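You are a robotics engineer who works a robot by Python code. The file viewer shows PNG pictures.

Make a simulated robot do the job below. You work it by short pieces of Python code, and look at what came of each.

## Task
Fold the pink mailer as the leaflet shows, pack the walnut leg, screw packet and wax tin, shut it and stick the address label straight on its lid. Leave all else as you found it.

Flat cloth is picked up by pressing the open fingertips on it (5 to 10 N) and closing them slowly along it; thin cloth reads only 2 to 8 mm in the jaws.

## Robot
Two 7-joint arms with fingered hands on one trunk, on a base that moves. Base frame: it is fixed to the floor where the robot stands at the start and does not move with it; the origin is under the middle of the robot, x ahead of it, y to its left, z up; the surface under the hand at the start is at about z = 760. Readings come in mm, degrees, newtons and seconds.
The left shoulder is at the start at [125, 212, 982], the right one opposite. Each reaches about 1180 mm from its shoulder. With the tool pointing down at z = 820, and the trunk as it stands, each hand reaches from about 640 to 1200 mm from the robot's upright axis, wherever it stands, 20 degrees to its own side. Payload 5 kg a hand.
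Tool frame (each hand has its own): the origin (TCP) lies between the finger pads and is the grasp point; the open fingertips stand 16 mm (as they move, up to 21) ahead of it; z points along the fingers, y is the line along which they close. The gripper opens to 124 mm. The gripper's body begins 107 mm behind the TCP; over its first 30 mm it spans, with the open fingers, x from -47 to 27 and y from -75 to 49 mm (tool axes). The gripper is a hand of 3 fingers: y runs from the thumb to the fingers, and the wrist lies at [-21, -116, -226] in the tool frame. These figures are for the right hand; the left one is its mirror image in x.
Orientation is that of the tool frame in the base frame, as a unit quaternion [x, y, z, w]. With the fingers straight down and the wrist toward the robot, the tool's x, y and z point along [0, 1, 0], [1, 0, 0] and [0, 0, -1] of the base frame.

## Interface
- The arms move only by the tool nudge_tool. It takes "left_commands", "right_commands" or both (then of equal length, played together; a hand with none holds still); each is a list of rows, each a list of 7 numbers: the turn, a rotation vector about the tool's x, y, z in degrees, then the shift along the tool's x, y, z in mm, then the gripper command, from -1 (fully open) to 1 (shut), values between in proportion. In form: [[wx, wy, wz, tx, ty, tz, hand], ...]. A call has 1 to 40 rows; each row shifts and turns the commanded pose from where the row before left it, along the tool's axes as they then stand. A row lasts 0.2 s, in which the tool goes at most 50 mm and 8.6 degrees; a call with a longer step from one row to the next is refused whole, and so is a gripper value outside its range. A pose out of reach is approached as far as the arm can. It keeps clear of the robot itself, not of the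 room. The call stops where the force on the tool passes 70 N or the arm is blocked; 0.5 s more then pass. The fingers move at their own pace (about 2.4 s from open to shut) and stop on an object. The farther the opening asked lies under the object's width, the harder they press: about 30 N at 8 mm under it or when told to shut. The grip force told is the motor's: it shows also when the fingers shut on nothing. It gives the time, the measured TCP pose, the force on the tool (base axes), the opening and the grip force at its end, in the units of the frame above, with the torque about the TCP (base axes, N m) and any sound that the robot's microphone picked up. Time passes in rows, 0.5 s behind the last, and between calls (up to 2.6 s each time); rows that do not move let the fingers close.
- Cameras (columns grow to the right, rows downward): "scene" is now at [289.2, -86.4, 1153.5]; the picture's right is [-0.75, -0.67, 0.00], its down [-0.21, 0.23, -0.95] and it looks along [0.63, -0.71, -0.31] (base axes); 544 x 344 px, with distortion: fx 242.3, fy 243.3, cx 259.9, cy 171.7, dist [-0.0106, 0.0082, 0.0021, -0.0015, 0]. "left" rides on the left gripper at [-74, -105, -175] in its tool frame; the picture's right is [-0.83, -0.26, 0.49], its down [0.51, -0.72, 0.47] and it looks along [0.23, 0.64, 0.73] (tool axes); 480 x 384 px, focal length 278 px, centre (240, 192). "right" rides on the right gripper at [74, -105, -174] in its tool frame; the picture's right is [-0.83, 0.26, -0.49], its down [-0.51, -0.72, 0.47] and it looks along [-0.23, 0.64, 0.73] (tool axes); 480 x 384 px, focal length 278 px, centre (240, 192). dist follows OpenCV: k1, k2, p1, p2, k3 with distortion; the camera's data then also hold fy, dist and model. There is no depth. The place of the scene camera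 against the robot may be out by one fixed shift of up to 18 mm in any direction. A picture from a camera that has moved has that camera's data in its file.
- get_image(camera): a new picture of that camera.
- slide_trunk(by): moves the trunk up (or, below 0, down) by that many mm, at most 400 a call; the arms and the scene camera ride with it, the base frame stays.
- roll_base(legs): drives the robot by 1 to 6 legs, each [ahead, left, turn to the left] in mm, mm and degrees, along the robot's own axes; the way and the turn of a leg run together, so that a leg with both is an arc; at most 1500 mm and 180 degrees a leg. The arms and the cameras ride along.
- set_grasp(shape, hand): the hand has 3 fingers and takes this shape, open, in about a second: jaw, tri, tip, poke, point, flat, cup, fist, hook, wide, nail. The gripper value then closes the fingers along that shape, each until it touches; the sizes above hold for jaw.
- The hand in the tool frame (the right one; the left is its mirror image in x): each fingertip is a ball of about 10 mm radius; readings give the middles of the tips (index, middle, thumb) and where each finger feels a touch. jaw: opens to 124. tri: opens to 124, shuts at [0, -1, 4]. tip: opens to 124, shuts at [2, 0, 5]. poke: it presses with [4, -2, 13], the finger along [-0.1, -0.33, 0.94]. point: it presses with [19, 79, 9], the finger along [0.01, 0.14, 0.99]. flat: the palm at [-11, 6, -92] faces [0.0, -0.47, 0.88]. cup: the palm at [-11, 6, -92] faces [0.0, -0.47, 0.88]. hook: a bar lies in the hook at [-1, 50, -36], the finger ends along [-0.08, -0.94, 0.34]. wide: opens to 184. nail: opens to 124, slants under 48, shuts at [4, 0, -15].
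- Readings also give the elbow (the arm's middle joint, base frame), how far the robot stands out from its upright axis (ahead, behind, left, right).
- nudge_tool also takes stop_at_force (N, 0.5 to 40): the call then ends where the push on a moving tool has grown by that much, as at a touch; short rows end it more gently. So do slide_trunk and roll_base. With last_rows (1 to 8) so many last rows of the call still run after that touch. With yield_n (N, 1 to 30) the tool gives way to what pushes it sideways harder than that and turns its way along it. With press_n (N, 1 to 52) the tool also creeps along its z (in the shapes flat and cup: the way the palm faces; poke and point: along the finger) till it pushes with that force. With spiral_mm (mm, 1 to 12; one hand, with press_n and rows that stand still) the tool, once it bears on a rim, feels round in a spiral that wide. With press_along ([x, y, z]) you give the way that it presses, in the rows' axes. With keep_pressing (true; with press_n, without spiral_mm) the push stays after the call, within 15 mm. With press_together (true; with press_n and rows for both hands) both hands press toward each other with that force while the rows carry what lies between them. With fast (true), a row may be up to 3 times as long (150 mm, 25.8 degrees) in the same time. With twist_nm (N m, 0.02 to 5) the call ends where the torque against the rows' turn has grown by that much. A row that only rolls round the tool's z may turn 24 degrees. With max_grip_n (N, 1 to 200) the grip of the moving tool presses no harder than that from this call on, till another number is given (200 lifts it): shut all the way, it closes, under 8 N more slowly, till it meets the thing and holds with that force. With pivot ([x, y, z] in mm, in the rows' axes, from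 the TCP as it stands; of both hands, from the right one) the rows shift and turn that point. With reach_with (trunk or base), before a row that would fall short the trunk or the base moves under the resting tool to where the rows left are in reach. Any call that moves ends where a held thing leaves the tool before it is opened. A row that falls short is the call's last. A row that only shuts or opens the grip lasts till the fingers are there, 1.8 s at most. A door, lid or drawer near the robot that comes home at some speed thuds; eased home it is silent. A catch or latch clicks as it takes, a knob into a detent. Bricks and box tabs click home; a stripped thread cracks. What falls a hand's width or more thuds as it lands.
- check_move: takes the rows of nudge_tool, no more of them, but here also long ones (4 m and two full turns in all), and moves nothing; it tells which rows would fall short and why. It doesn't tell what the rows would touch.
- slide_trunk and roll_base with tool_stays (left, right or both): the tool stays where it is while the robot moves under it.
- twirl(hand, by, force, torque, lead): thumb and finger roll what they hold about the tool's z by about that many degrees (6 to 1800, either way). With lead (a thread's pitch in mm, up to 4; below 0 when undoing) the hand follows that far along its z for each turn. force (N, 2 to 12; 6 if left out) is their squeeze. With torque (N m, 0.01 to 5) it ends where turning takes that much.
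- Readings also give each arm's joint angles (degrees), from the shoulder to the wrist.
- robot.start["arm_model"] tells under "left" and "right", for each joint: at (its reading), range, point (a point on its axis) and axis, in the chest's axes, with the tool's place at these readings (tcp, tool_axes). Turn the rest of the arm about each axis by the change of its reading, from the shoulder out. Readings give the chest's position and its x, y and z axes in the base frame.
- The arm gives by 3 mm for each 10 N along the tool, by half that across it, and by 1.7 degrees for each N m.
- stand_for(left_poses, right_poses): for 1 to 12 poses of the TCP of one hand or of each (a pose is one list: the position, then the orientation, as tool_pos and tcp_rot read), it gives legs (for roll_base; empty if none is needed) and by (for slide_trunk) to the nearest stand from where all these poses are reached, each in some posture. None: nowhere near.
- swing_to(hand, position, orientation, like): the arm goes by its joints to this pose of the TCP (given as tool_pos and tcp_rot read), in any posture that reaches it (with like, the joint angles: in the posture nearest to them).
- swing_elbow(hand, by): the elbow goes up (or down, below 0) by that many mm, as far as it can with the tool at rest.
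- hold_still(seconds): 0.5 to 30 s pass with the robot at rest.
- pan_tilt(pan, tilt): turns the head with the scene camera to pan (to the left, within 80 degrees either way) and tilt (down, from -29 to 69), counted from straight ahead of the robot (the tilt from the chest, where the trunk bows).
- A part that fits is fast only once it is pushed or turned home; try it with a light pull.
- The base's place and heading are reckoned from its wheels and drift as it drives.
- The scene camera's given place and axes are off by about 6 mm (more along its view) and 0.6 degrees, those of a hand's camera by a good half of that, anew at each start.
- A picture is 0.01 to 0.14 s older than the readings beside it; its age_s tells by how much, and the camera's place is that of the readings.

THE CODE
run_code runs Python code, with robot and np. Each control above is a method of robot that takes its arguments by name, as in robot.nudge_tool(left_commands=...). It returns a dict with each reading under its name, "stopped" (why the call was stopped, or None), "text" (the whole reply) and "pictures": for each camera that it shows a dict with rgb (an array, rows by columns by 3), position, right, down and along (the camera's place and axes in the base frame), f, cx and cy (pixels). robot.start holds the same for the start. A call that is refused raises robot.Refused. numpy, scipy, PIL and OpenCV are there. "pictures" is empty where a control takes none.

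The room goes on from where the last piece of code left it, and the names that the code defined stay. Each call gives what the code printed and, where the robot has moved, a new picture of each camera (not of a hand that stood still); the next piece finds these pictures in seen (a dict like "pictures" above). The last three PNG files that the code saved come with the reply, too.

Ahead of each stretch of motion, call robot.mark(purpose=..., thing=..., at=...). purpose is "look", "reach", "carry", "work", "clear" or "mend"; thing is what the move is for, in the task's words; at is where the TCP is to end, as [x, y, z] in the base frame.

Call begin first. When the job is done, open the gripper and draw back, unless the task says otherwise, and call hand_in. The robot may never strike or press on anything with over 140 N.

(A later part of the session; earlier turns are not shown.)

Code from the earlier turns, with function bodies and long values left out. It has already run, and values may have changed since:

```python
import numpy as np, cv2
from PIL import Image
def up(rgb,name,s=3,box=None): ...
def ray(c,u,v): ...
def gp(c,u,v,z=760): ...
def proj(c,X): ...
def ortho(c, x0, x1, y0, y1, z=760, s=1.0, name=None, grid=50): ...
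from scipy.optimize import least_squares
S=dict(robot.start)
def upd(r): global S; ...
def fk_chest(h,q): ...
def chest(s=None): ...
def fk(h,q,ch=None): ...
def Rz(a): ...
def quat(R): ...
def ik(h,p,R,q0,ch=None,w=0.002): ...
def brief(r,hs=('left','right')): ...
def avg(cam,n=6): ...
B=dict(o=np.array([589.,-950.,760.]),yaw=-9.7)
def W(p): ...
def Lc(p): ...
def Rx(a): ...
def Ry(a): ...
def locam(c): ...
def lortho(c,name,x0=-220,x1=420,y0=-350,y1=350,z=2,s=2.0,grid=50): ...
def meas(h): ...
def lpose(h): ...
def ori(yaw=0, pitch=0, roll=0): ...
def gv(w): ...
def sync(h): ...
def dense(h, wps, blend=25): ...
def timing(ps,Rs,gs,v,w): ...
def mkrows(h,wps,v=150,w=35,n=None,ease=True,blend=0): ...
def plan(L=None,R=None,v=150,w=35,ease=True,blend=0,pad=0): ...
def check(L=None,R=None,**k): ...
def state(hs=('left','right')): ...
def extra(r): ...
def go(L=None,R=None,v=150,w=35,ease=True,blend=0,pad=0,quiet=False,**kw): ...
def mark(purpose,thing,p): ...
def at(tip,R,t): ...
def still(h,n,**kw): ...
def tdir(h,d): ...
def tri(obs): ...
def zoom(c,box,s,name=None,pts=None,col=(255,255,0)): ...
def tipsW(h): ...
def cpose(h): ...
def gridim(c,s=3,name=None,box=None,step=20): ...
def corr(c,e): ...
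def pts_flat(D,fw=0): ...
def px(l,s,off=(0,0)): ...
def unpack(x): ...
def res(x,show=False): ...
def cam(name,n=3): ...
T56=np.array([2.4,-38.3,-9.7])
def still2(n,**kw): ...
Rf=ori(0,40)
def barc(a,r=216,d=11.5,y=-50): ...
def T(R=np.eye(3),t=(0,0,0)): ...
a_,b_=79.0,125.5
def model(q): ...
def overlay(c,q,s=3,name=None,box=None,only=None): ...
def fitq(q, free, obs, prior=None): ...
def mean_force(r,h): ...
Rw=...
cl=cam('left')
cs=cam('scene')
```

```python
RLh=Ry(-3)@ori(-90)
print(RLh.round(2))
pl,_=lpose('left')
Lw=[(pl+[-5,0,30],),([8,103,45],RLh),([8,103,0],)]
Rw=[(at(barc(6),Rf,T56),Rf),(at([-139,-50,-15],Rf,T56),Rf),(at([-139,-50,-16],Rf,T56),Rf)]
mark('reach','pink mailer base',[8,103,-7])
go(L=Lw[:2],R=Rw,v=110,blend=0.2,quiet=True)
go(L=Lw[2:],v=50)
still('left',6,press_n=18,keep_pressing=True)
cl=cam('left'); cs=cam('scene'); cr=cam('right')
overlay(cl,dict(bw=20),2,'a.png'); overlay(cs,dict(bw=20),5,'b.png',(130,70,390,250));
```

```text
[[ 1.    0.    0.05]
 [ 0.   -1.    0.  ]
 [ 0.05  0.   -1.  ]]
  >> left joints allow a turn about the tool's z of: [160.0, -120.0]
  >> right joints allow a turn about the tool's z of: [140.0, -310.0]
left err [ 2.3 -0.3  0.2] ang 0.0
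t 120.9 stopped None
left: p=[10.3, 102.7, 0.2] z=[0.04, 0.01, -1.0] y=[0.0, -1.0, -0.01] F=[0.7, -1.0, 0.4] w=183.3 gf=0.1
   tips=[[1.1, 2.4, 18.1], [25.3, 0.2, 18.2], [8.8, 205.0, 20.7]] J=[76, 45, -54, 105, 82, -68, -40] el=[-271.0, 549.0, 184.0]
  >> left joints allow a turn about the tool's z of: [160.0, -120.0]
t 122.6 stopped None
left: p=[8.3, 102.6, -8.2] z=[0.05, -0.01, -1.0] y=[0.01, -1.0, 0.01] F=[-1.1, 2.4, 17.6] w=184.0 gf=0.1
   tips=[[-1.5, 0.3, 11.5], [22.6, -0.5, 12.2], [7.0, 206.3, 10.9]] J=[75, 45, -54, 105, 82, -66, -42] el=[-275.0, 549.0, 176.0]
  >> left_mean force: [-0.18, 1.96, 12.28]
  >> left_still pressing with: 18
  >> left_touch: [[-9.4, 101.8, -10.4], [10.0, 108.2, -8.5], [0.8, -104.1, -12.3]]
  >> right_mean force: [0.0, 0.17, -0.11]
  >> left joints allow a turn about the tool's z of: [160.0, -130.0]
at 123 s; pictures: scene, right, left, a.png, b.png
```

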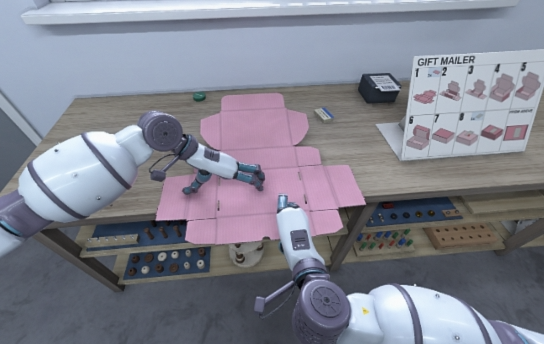

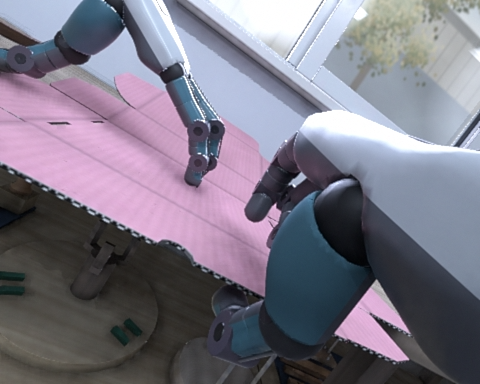

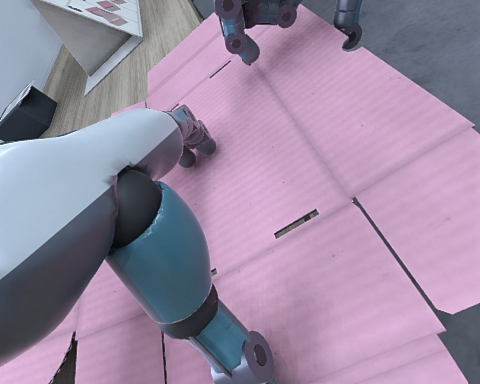

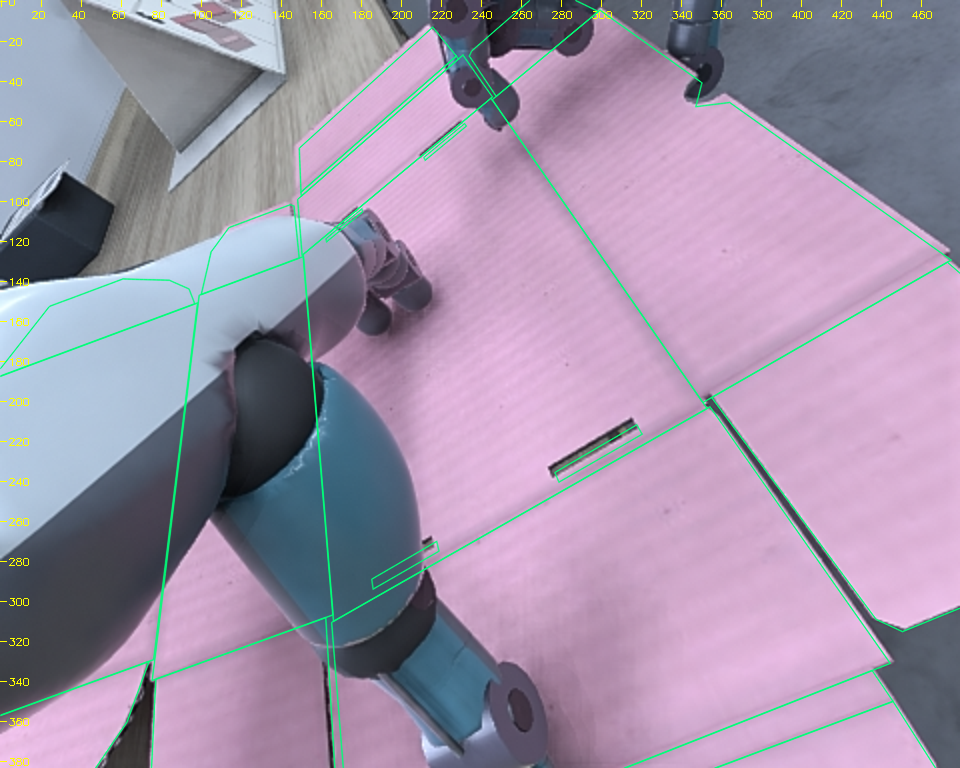

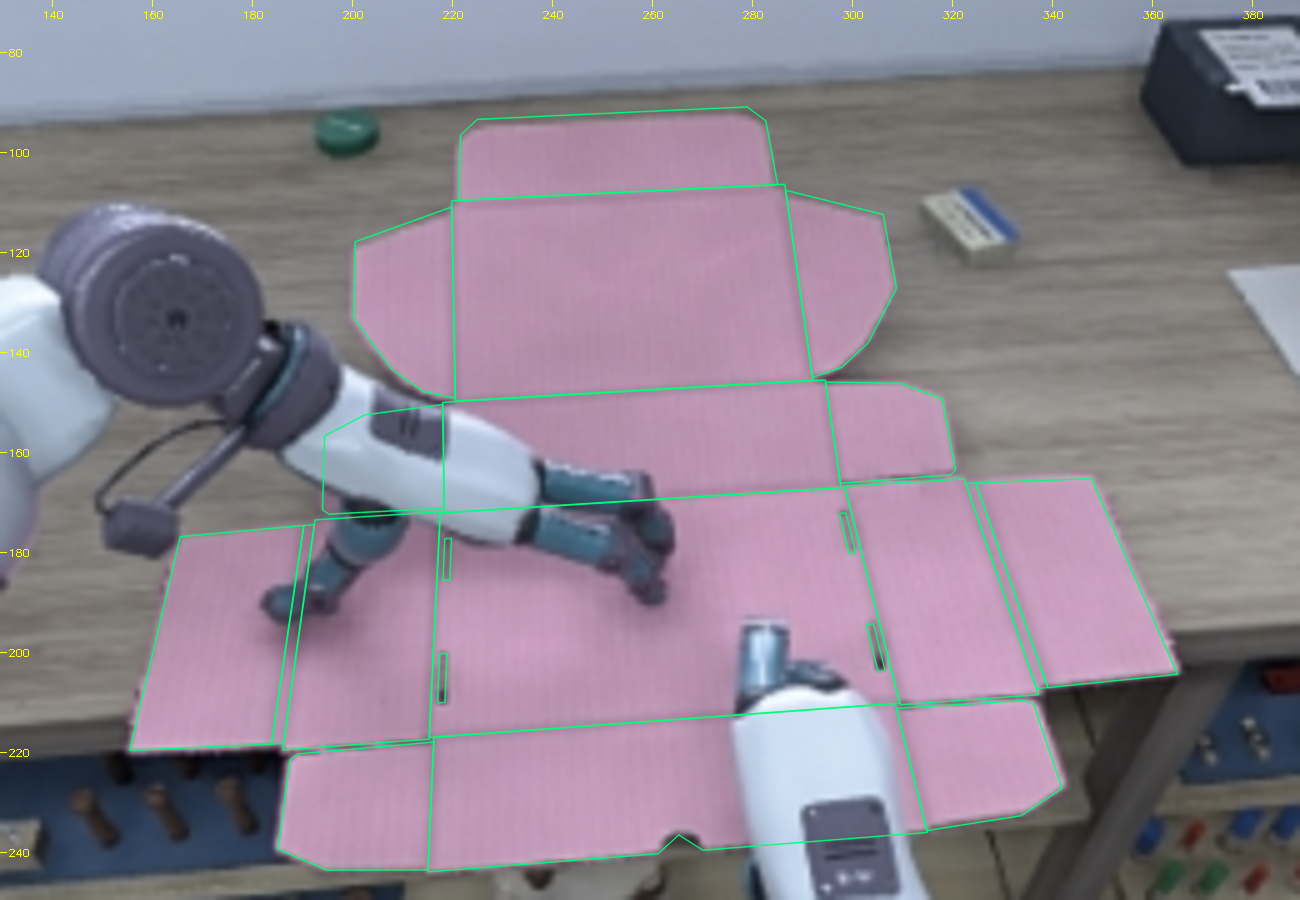

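```python
def farc(a,r=60,d=11.5,y=-50):
    a=np.radians(a); return np.array([-79-r*np.cos(a)-d*np.sin(a),y,1+r*np.sin(a)-d*np.cos(a)])
Rw=[(at(farc(a),Rf,T56),Rf) for a in range(0,71,10)]
mark('work','pink mailer front wall',at(farc(132),Rf,T56))
r=go(R=Rw,v=45,pad=4)
f=mean_force(r,'right'); print('normal',-(f[0]*np.sin(np.radians(70))+f[2]*np.cos(np.radians(70))))
cl=cam('left'); overlay(cl,dict(bw=19,fw=70),2,'a.png');
```

```text
right err [ 0.3  0.6 -0.8] ang 0.1
t 125.7 stopped None
right: p=[-74.4, -51.8, 69.8] z=[0.64, -0.0, -0.77] y=[0.77, 0.0, 0.64] F=[-2.9, -0.5, -4.8] w=55.7 gf=0.1
   tips=[[-51.1, -49.7, 99.2], [-113.6, -65.0, 109.4], [-111.1, -49.5, 53.0]] J=[60, 45, -70, 138, -32, -80, 76] el=[-429.0, -496.0, 113.0]
  >> left_mean force: [1.03, -0.91, 17.12]
  >> left_still pressing with: 18
  >> left_touch: [-, [11.5, 107.2, -9.2], [-1.8, -104.4, -11.4]]
  >> right_mean force: [-3.26, -0.6, -4.87]
  >> right_touch: [-, -, [2.0, -30.2, -7.4]]
  >> right joints allow a turn about the tool's z of: [120.0, -320.0]
normal 4.6623808407007905
at 126 s; pictures: scene, right, a.png
```

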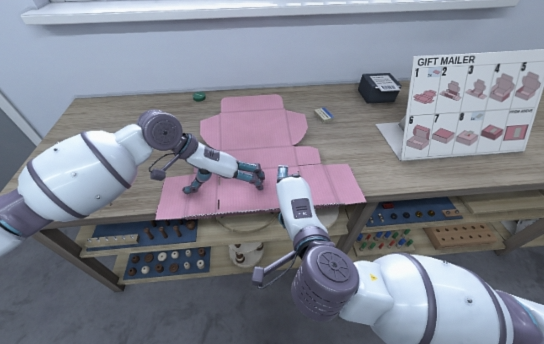

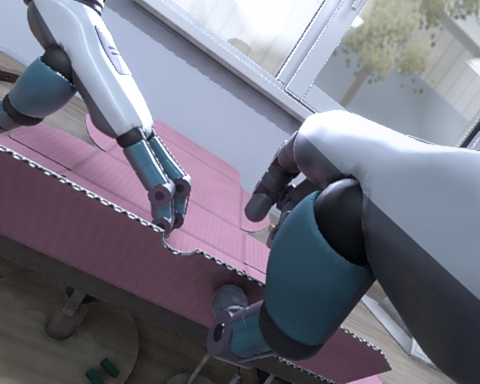

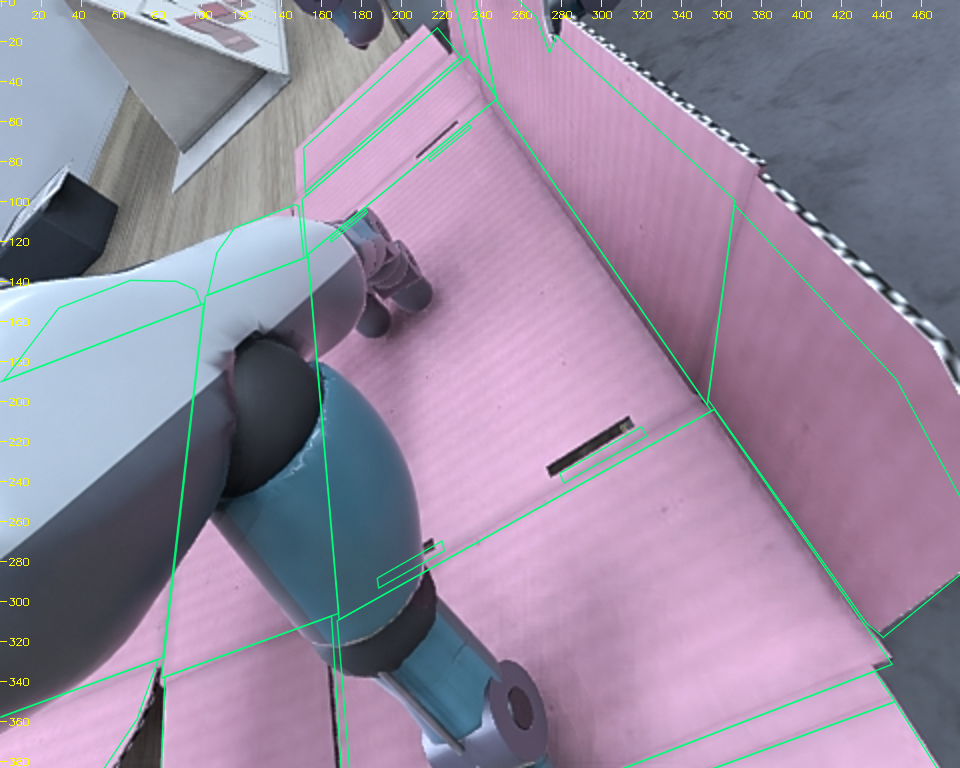

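```python
Rw=[(at(farc(a,d=11),Rf,T56),Rf) for a in (80,90,100,110,120,130,134)]
r=go(R=Rw,v=45,pad=4)
f=mean_force(r,'right'); print('normal',-(f[0]*np.sin(np.radians(130))+f[2]*np.cos(np.radians(130))))
cl=cam('left'); overlay(cl,dict(bw=19,fw=130),2,'a.png');
mark('clear','pink mailer front wall',at(farc(75,d=14),Rf,T56))
r=go(R=[(at(farc(a,d=12),Rf,T56),Rf) for a in (120,105,90,72)],v=60,pad=3)
cl=cam('left'); overlay(cl,dict(bw=19,fw=90),2,'b.png');
```

```text
right err [-1.   1.   2.8] ang 0.3
t 128.8 stopped None
right: p=[-10.7, -51.4, 71.8] z=[0.64, -0.0, -0.77] y=[0.77, -0.0, 0.64] F=[-2.7, 0.9, 2.3] w=55.7 gf=0.1
   tips=[[12.8, -49.5, 101.1], [-49.7, -64.6, 111.5], [-46.3, -49.6, 54.9]] J=[64, 43, -68, 132, -26, -76, 76] el=[-399.0, -480.0, 118.0]
  >> left_mean force: [1.88, -0.29, 18.24]
  >> left_still pressing with: 18
  >> left_touch: [-, [9.5, 105.6, -8.4], [0.1, -103.8, -10.4]]
  >> right_mean force: [-2.97, 1.3, 1.47]
  >> right_touch: [-, -, [-4.3, -34.4, 2.4]]
  >> right joints allow a turn about the tool's z of: [120.0, -310.0]
normal 3.3036710728203076
right err [ 1.2 -1.3  0.3] ang 0.3
t 131.8 stopped None
right: p=[-72.2, -53.7, 71.8] z=[0.64, -0.0, -0.77] y=[0.77, -0.0, 0.64] F=[-1.1, 0.7, 0.2] w=56.0 gf=0.2
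   tips=[[-48.8, -51.7, 101.2], [-111.3, -66.8, 111.5], [-108.7, -52.7, 54.5]] J=[60, 45, -70, 138, -31, -80, 76] el=[-429.0, -494.0, 114.0]
  >> left_mean force: [1.61, 0.78, 18.67]
  >> left_still pressing with: 18
  >> left_touch: [-, [10.2, 106.0, -8.0], [-0.1, -103.4, -10.5]]
  >> right_mean force: [-0.06, 0.36, -0.1]
  >> right joints allow a turn about the tool's z of: [120.0, -320.0]
at 132 s; pictures: scene, a.png, b.png
```

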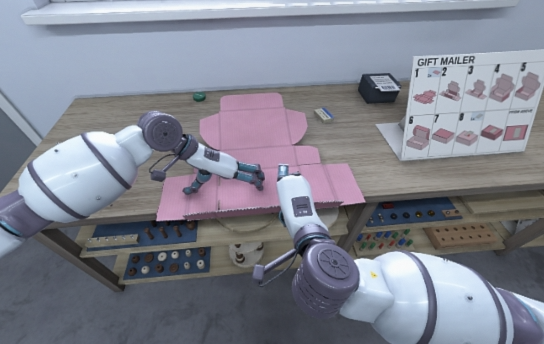

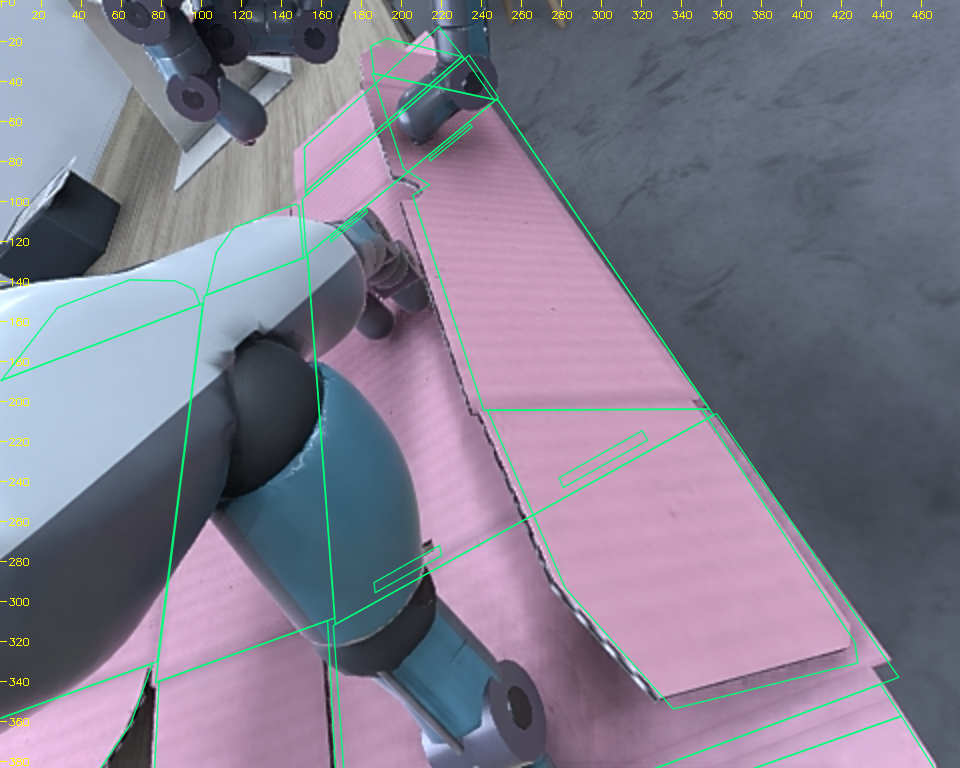

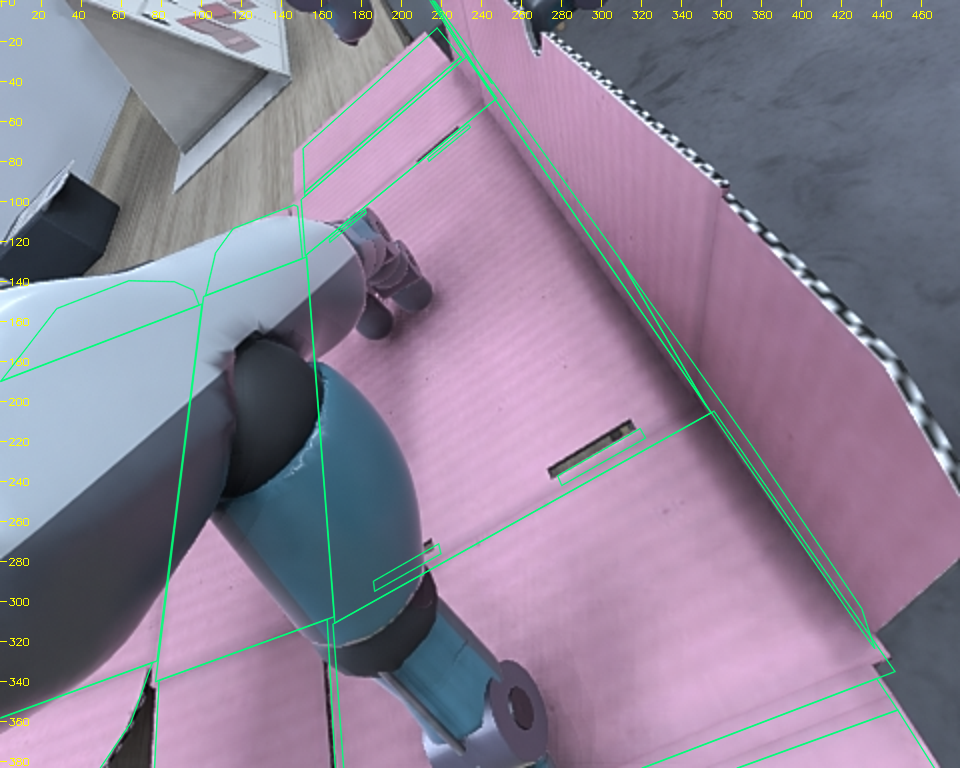

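```python
I56=np.array([1.8,37.6,-8.9])
def larc(a,r=285,d=11,y=10):
    a=np.radians(a); return np.array([79+r*np.cos(a)+d*np.sin(a),y,1+r*np.sin(a)-d*np.cos(a)])
def hookpose(a):
    pit=np.interp(a,[19,60,90,120,155],[-22,5,22,15,0]); yaw=np.interp(a,[19,90,120,155],[0,0,20,55])
    R=ori(yaw,pit); return (at(larc(a,r=np.interp(a,[19,50,120,150],[285,283,281,270]),d=np.interp(a,[19,130,155],[11,11,13])),R,I56),R)
RLs=ori(-10)
pl,_=lpose('left'); pr,_=lpose('right')
Lw=[(pl+[0,5,40],),([12,200,55],ori(-60),-0.5),([12,250,45],RLs,1-2*90/184),([12,250,24],)]
R0=ori(0,-22)
Rw=[(pr+[-8,0,70],ori(0,30)),([100,-30,185],ori(0,5)),(at(larc(19,r=318,d=-25),R0,I56),R0),(at(larc(19,r=316,d=16),R0,I56),R0)]
check(L=Lw,R=Rw,v=200)
check(R=Rw+[hookpose(a) for a in range(19,156,8)],v=260,w=40)
```

```text
15 rows: right hand would fall short: row 14, 15 (row 14: the arm is stretched; short by 6.0 mm and 0.0 degrees; the last pose is in reach with the trunk moved by -100.0 mm; with reach_with the robot looks for a place from which the rows are in reach)
left fingertips at the last pose, as now bent (base frame): [[577.0, -717.0, 797.0], [584.0, -693.0, 795.0], [383.0, -653.0, 799.0]]
right fingertips at the last pose, as now bent (base frame): [[827.0, -956.0, 846.0], [805.0, -969.0, 906.0], [757.0, -950.0, 877.0]]
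26 rows: right hand would fall short: row 11 (row 11: the arm is stretched; short by 16.0 mm and 0.0 degrees; another posture of the arm reaches the last pose; with reach_with the robot looks for a place from which the rows are in reach)
right fingertips at the last pose, as now bent (base frame): [[286.0, -904.0, 886.0], [271.0, -945.0, 934.0], [238.0, -962.0, 888.0]]
at 132 s; pictures: scene
```

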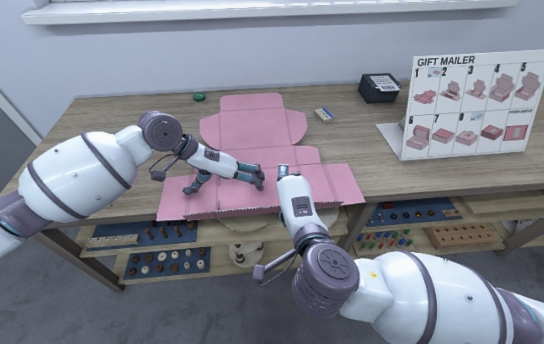

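```python
def larc(a,r=285,d=11,y=0):
    a=np.radians(a); return np.array([79+r*np.cos(a)+d*np.sin(a),y,1+r*np.sin(a)-d*np.cos(a)])
def hookpose(a):
    pit=np.interp(a,[19,60,90,120,155],[-13,5,22,15,0]); yaw=np.interp(a,[19,90,120,155],[0,0,20,55])
    R=ori(yaw,pit); return (at(larc(a,r=np.interp(a,[19,50,120,150],[285,283,281,270]),d=np.interp(a,[19,130,155],[11,11,13])),R,I56),R)
R0=ori(0,-13)
Rw=[(pr+[-8,0,70],ori(0,30)),([100,-30,185],ori(0,5)),(at(larc(19,r=316,d=-30),R0,I56),R0)]
r=check(R=Rw+[(at(larc(19,r=315,d=16),R0,I56),R0),(at(larc(19,r=314,d=16),R0,I56),R0),hookpose(19)],v=200)
if 'every row' in r['text']:
    mark('reach','pink mailer lid edge',Rw[-1][0])
    go(L=Lw,R=Rw,v=170,blend=0.25,pad=2)
    print(S['left_fingertips'])
```

```text
16 rows: every row is in reach
right fingertips at the last pose, as now bent (base frame): [[795.0, -963.0, 841.0], [765.0, -976.0, 897.0], [722.0, -957.0, 860.0]]
left err [ 3.2  0.7 -6.3] ang 1.1
right err [ 1.2 -1.9 -2.2] ang 0.3
t 136.5 stopped None
left: p=[15.2, 250.7, 17.7] z=[-0.0, 0.02, -1.0] y=[0.98, -0.17, -0.0] F=[-0.3, 0.9, 3.6] w=88.7 gf=0.1
   tips=[[67.4, 233.6, 12.7], [72.4, 256.0, 12.7], [-39.6, 260.8, 13.5]] J=[62, 58, -44, 123, 35, -73, 47] el=[-370.0, 632.0, 200.0]
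right: p=[330.6, -3.7, 129.8] z=[-0.23, 0.0, -0.97] y=[0.97, -0.0, -0.23] F=[-0.7, 0.1, -0.8] w=56.0 gf=0.0
   tips=[[368.1, -1.8, 128.8], [338.6, -17.2, 184.8], [294.7, -2.8, 148.5]] J=[104, 3, -51, 45, 40, -81, 28] el=[-131.0, -203.0, 305.0]
  >> left_mean force: [0.55, 0.46, 2.98]
  >> left_touch: [-, [9.6, 55.1, 16.2], -]
  >> right_mean force: [0.01, 0.06, 0.02]
  >> left joints allow a turn about the tool's z of: [220.0, -110.0]
  >> right joints allow a turn about the tool's z of: [50.0, -50.0]
[[-7.8, 54.4, 4.6], [15.1, 55.4, 5.1], [0.4, -55.7, 4.4]]
at 137 s; pictures: scene, right, left
```

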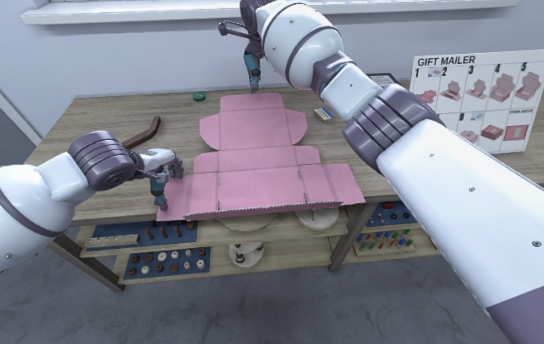

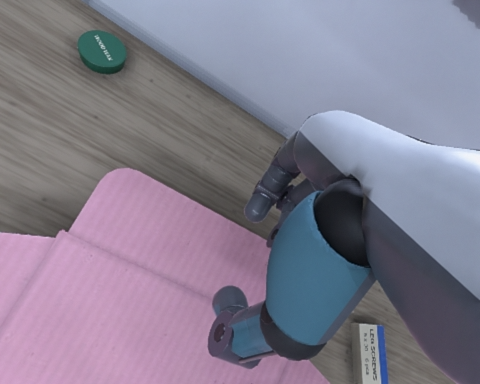

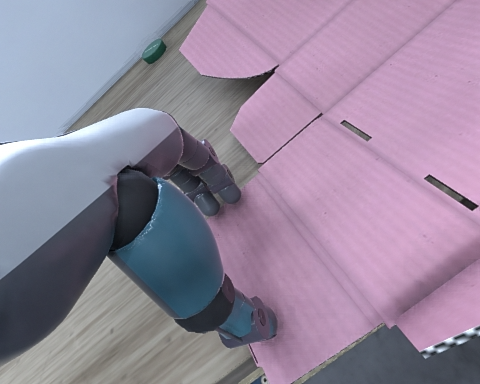

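```python
pl,Rl=lpose('left')
mark('work','pink mailer side panel',[9,250,16])
go(L=[(pl+[-3,0,3],RLs),(pl+[-6.5,0,1],RLs)],v=25,quiet=True)
still('left',6,press_n=16,keep_pressing=True)
cl=cam('left'); cs=cam('scene'); cr=cam('right')
q=dict(bw=18.5,fw=68)
overlay(cl,q,2,'a.png'); overlay(cs,q,5,'b.png',(130,70,390,250)); overlay(cr,q,2,'c.png'); state(('right',))
```

```text
>> left_touch: [-, [11.4, 56.2, 17.3], -]
  >> left joints allow a turn about the tool's z of: [220.0, -110.0]
t 139.1 stopped None
left: p=[8.0, 250.3, 17.9] z=[0.01, 0.0, -1.0] y=[0.98, -0.17, 0.01] F=[-1.0, -0.2, 18.5] w=91.7 gf=0.0
   tips=[[59.8, 233.2, 12.0], [63.2, 257.3, 13.9], [-48.3, 260.3, 12.9]] J=[61, 59, -44, 124, 35, -71, 49] el=[-377.0, 638.0, 202.0]
  >> left_mean force: [0.03, 0.68, 13.28]
  >> left_still pressing with: 16
  >> left_touch: [-, [10.9, 52.5, 16.4], [-4.3, -64.0, 14.8]]
  >> right_mean force: [-0.13, 0.05, -0.1]
  >> left joints allow a turn about the tool's z of: [220.0, -60.0]
right: p=[329.5, -3.8, 130.4] z=[-0.22, 0.01, -0.97] y=[0.97, -0.0, -0.22] F=[-0.9, 0.5, 0.3] w=56.0 gf=0.0
   tips=[[367.0, -1.9, 129.5], [337.4, -17.4, 185.4], [293.6, -2.9, 149.0]] J=[104, 4, -51, 46, 40, -81, 28] el=[-129.0, -207.0, 304.0]
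at 139 s; pictures: scene, left, a.png, b.png, c.png
```

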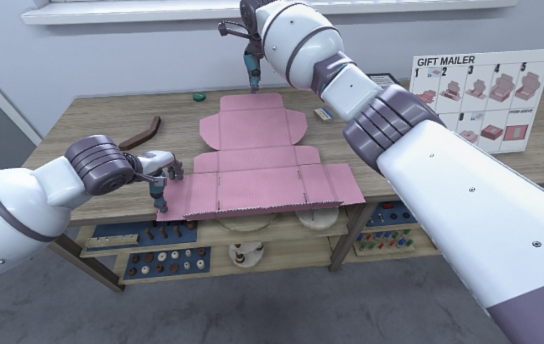

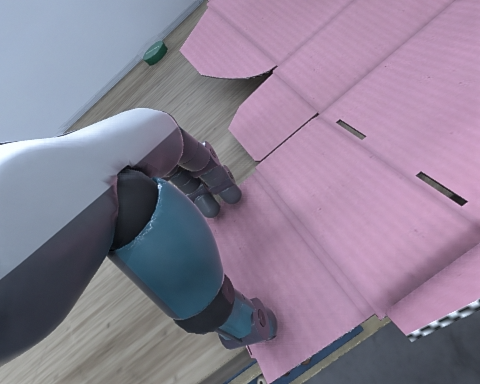

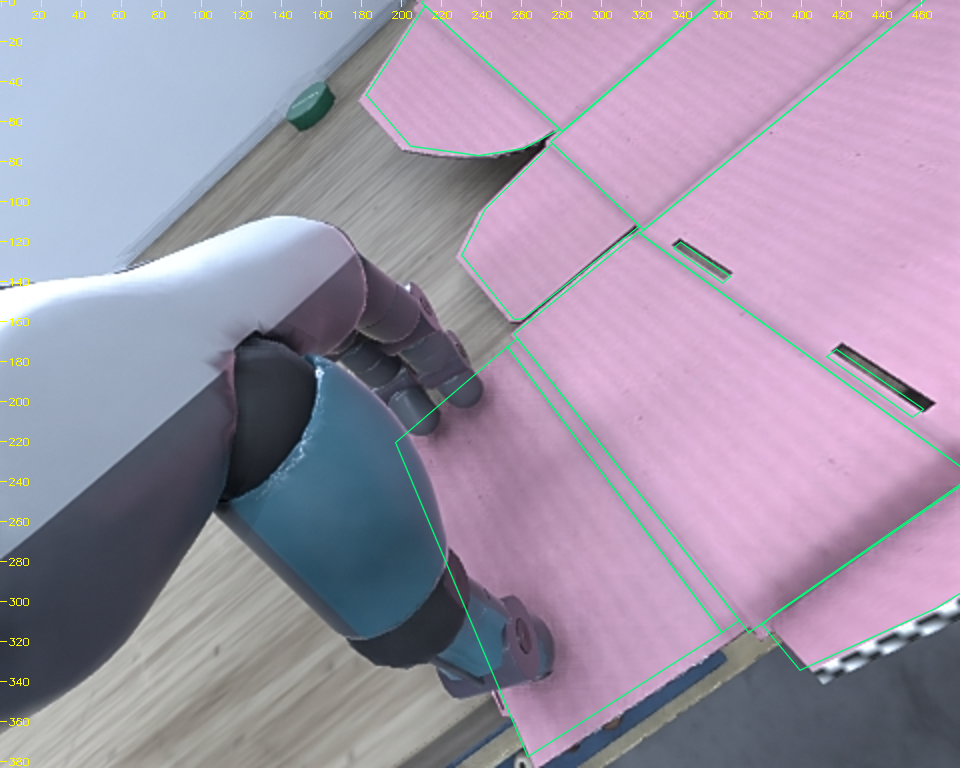

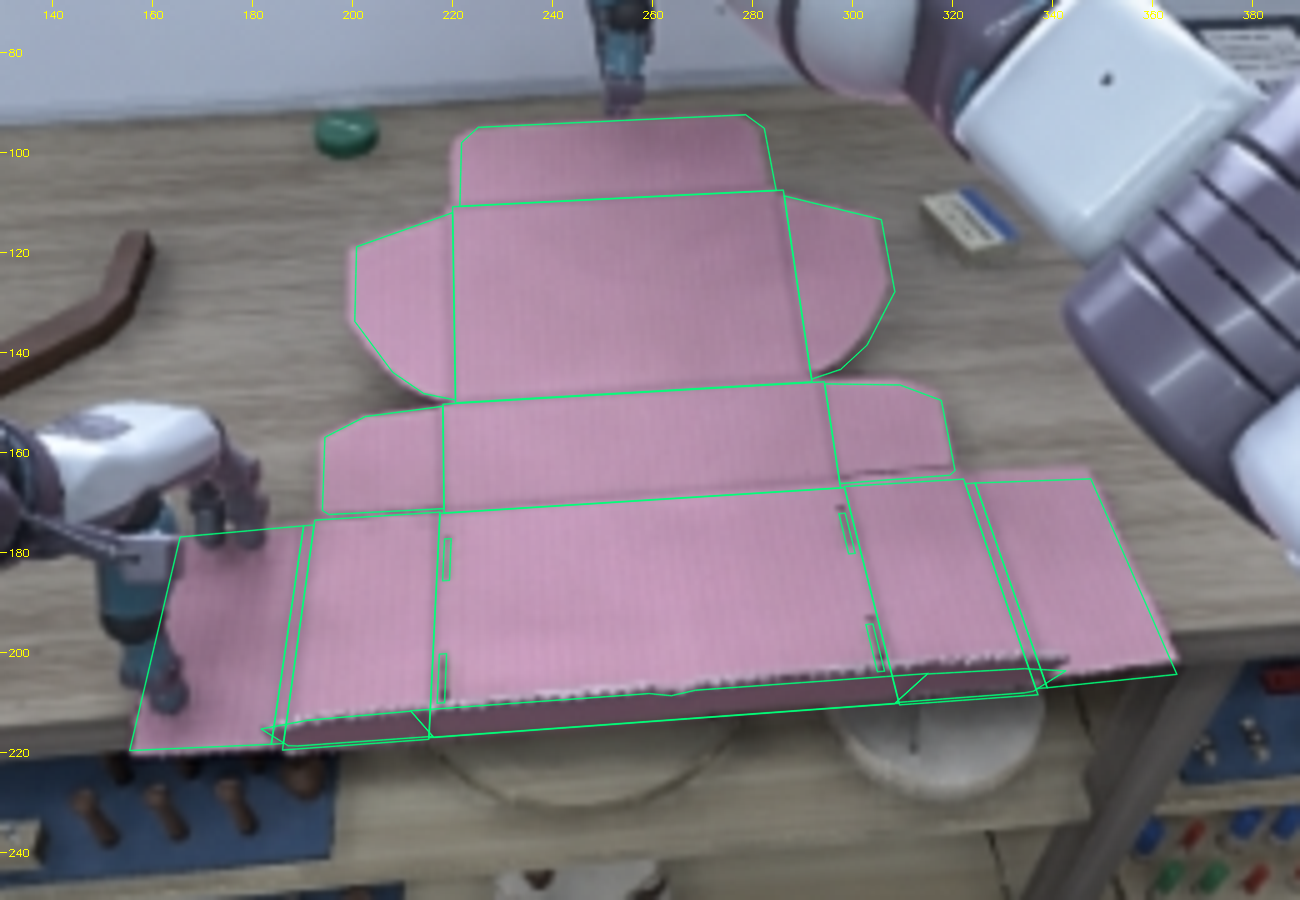

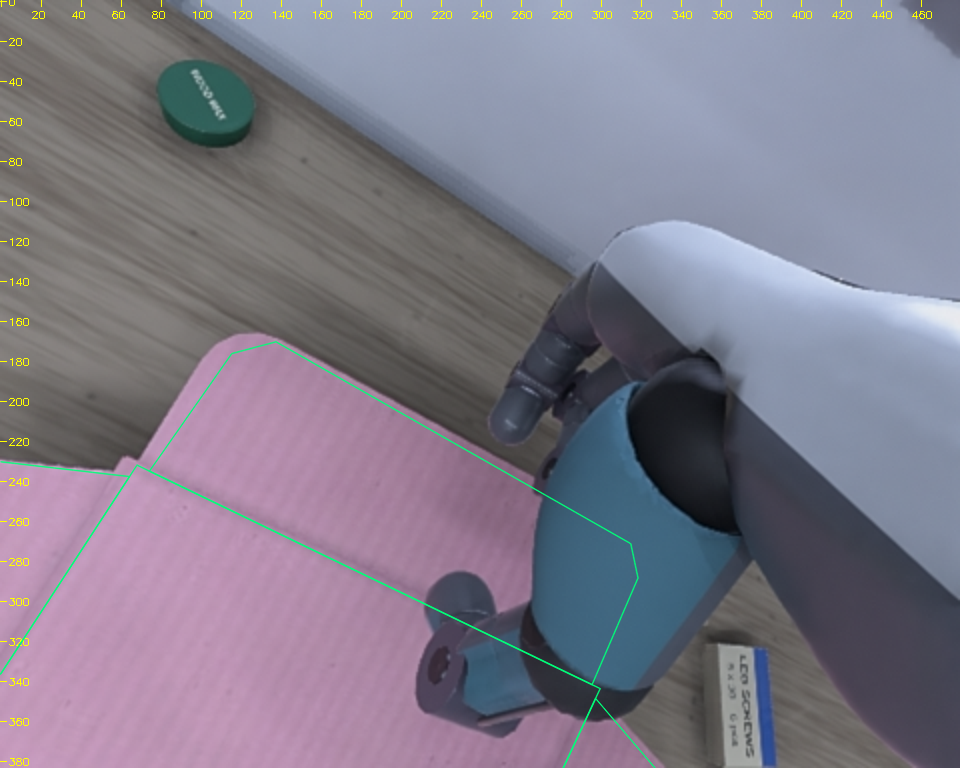

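```python
Rw=[(at(larc(19,r=315,d=-10),R0,I56),R0),(at(larc(19,r=314,d=16),R0,I56),R0),(at(larc(19,r=287,d=16),R0,I56),R0)]
mark('work','pink mailer back wall',hookpose(75)[0])
go(R=Rw,v=70,blend=0.08,quiet=True)
r=go(R=[hookpose(a) for a in np.linspace(19,75,9)],v=110,pad=3)
cl=cam('left'); cs=cam('scene'); cr=cam('right')
q=dict(bw=68,lid=9,fw=68,x=1,yaw=0.8)
overlay(cl,q,2,'a.png'); overlay(cs,q,4,'b.png',(130,20,390,250)); overlay(cr,q,2,'c.png');
```

```text
>> left_still pressing with: 16
  >> left_touch: [[-14.3, 58.5, 15.3], [11.8, 50.8, 14.6], [-4.9, -57.4, 15.3]]
  >> right_touch: [[1.0, 43.7, -22.8], [-15.4, 43.0, -26.3], -]
  >> right joints allow a turn about the tool's z of: [50.0, -50.0]
right err [-0.6 -2.7  0.4] ang 0.9
t 144.8 stopped None
right: p=[127.6, -4.5, 253.8] z=[0.24, -0.01, -0.97] y=[0.97, -0.01, 0.24] F=[3.6, -3.8, 3.6] w=55.8 gf=0.0
   tips=[[163.4, -2.5, 271.1], [110.8, -17.1, 307.1], [87.3, -3.1, 254.2]] J=[93, 25, -53, 112, 25, -95, 54] el=[-204.0, -373.0, 232.0]
  >> left_mean force: [0.99, 0.1, 15.27]
  >> left_still pressing with: 16
  >> left_touch: [-, [12.1, 51.2, 15.4], [-5.0, -60.4, 15.1]]
  >> right_mean force: [2.6, -3.02, 3.37]
  >> right_touch: [[1.6, 32.1, -10.2], [-17.4, 39.3, -25.1], -]
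  >> right joints allow a turn about the tool's z of: [30.0, -230.0]
at 145 s; pictures: scene, right, left, a.png, b.png, c.png
```

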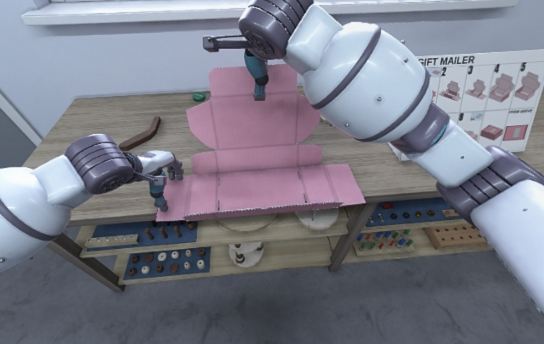

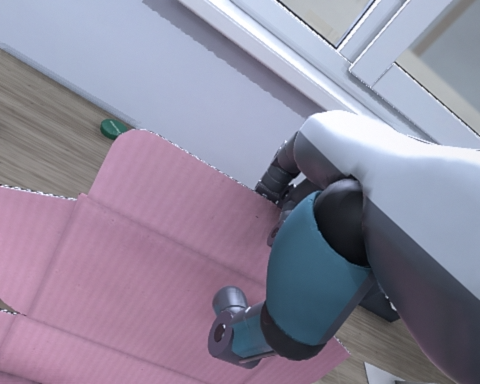

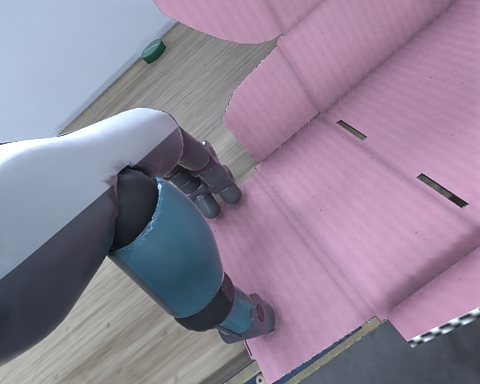

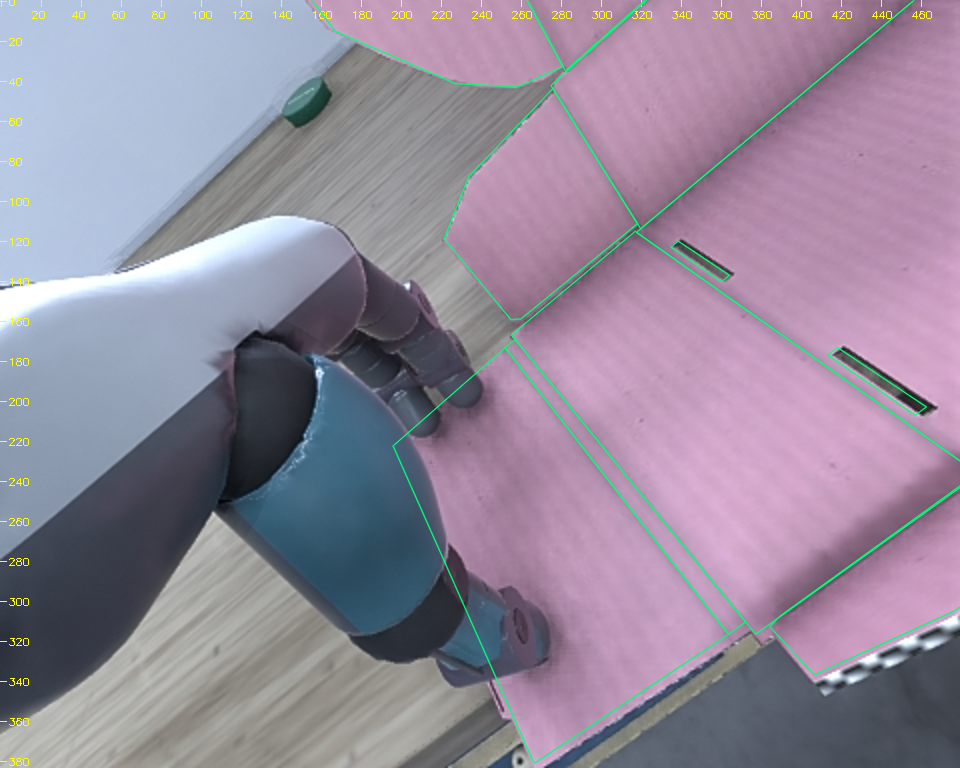

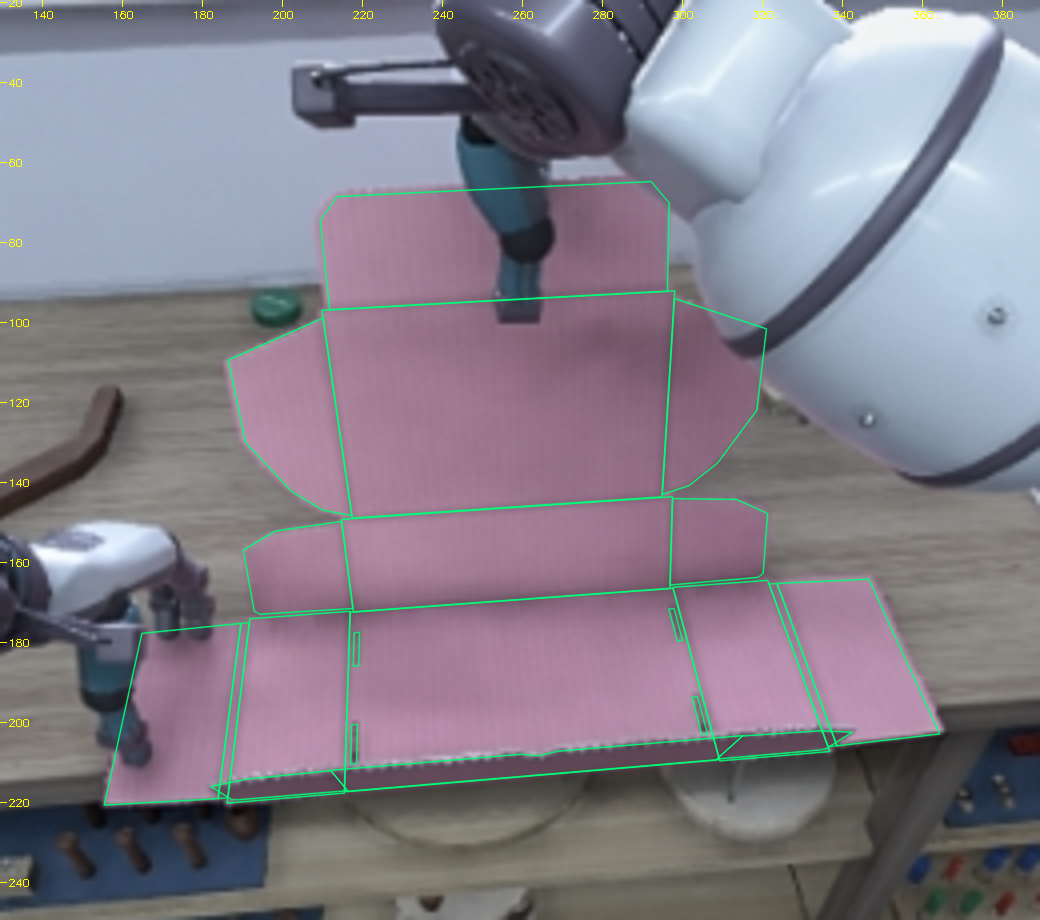

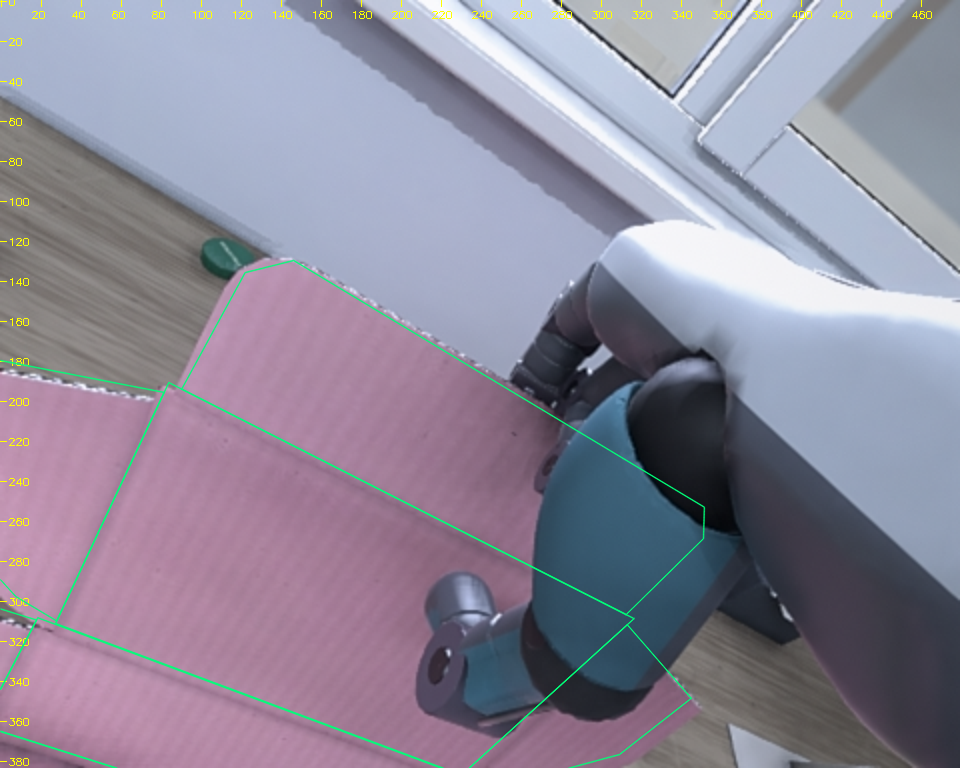

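```python
def hookpose(a):
    pit=np.interp(a,[19,60,90,120,155],[-13,5,22,15,0]); yaw=np.interp(a,[19,90,120,155],[0,0,20,55])
    R=ori(yaw,pit); return (at(larc(a,r=np.interp(a,[75,115,135,155],[287,287,283,274]),d=np.interp(a,[19,130,155],[11,11,13])),R,I56),R)
Rw=[hookpose(a) for a in np.linspace(78,152,13)]
check(R=Rw,v=110)
mark('work','pink mailer back wall',Rw[-1][0])
r=go(R=Rw,v=110,pad=3)
cl=cam('left'); cs=cam('scene'); cr=cam('right')
q=dict(bw=146,lid=8,fw=68,x=1,yaw=0.8)
overlay(cl,q,2,'a.png'); overlay(cr,q,2,'c.png');
```

```text
18 rows: right hand would fall short: row 13 (row 13: joint 4 at its end (1 is at the shoulder); short by 10.0 mm and 2.0 degrees; another posture of the arm reaches the last pose; with reach_with the robot looks for a place from which the rows are in reach)
right fingertips at the last pose, as now bent (base frame): [[288.0, -913.0, 900.0], [270.0, -954.0, 947.0], [236.0, -970.0, 901.0]]
right err [66.4 12.5 82. ] ang 26.3
t 148.5 stopped None
right: p=[-113.4, -18.0, 213.8] z=[0.17, 0.09, -0.98] y=[0.87, 0.45, 0.2] F=[0.5, -0.9, 0.6] w=55.7 gf=0.0
   tips=[[-82.2, 1.0, 229.5], [-119.2, -37.0, 267.8], [-149.5, -36.0, 216.0]] J=[81, 43, -49, 144, 43, -88, 47] el=[-318.0, -492.0, 203.0]
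  >> left_still pressing with: 16
  >> left_touch: [-, [12.5, 52.4, 14.9], [-4.7, -59.6, 14.6]]
  >> right_touch: [[4.7, 32.7, -1.1], -, -]
  >> right hand out of reach, approached as far as the arm can: row 13 (row 13: joint 4 at its end (1 is at the shoulder); short by 12.0 mm and 2.0 degrees)
  >> right joints allow a turn about the tool's z of: [0.0, -240.0]
at 149 s; pictures: scene, right, a.png, c.png
```

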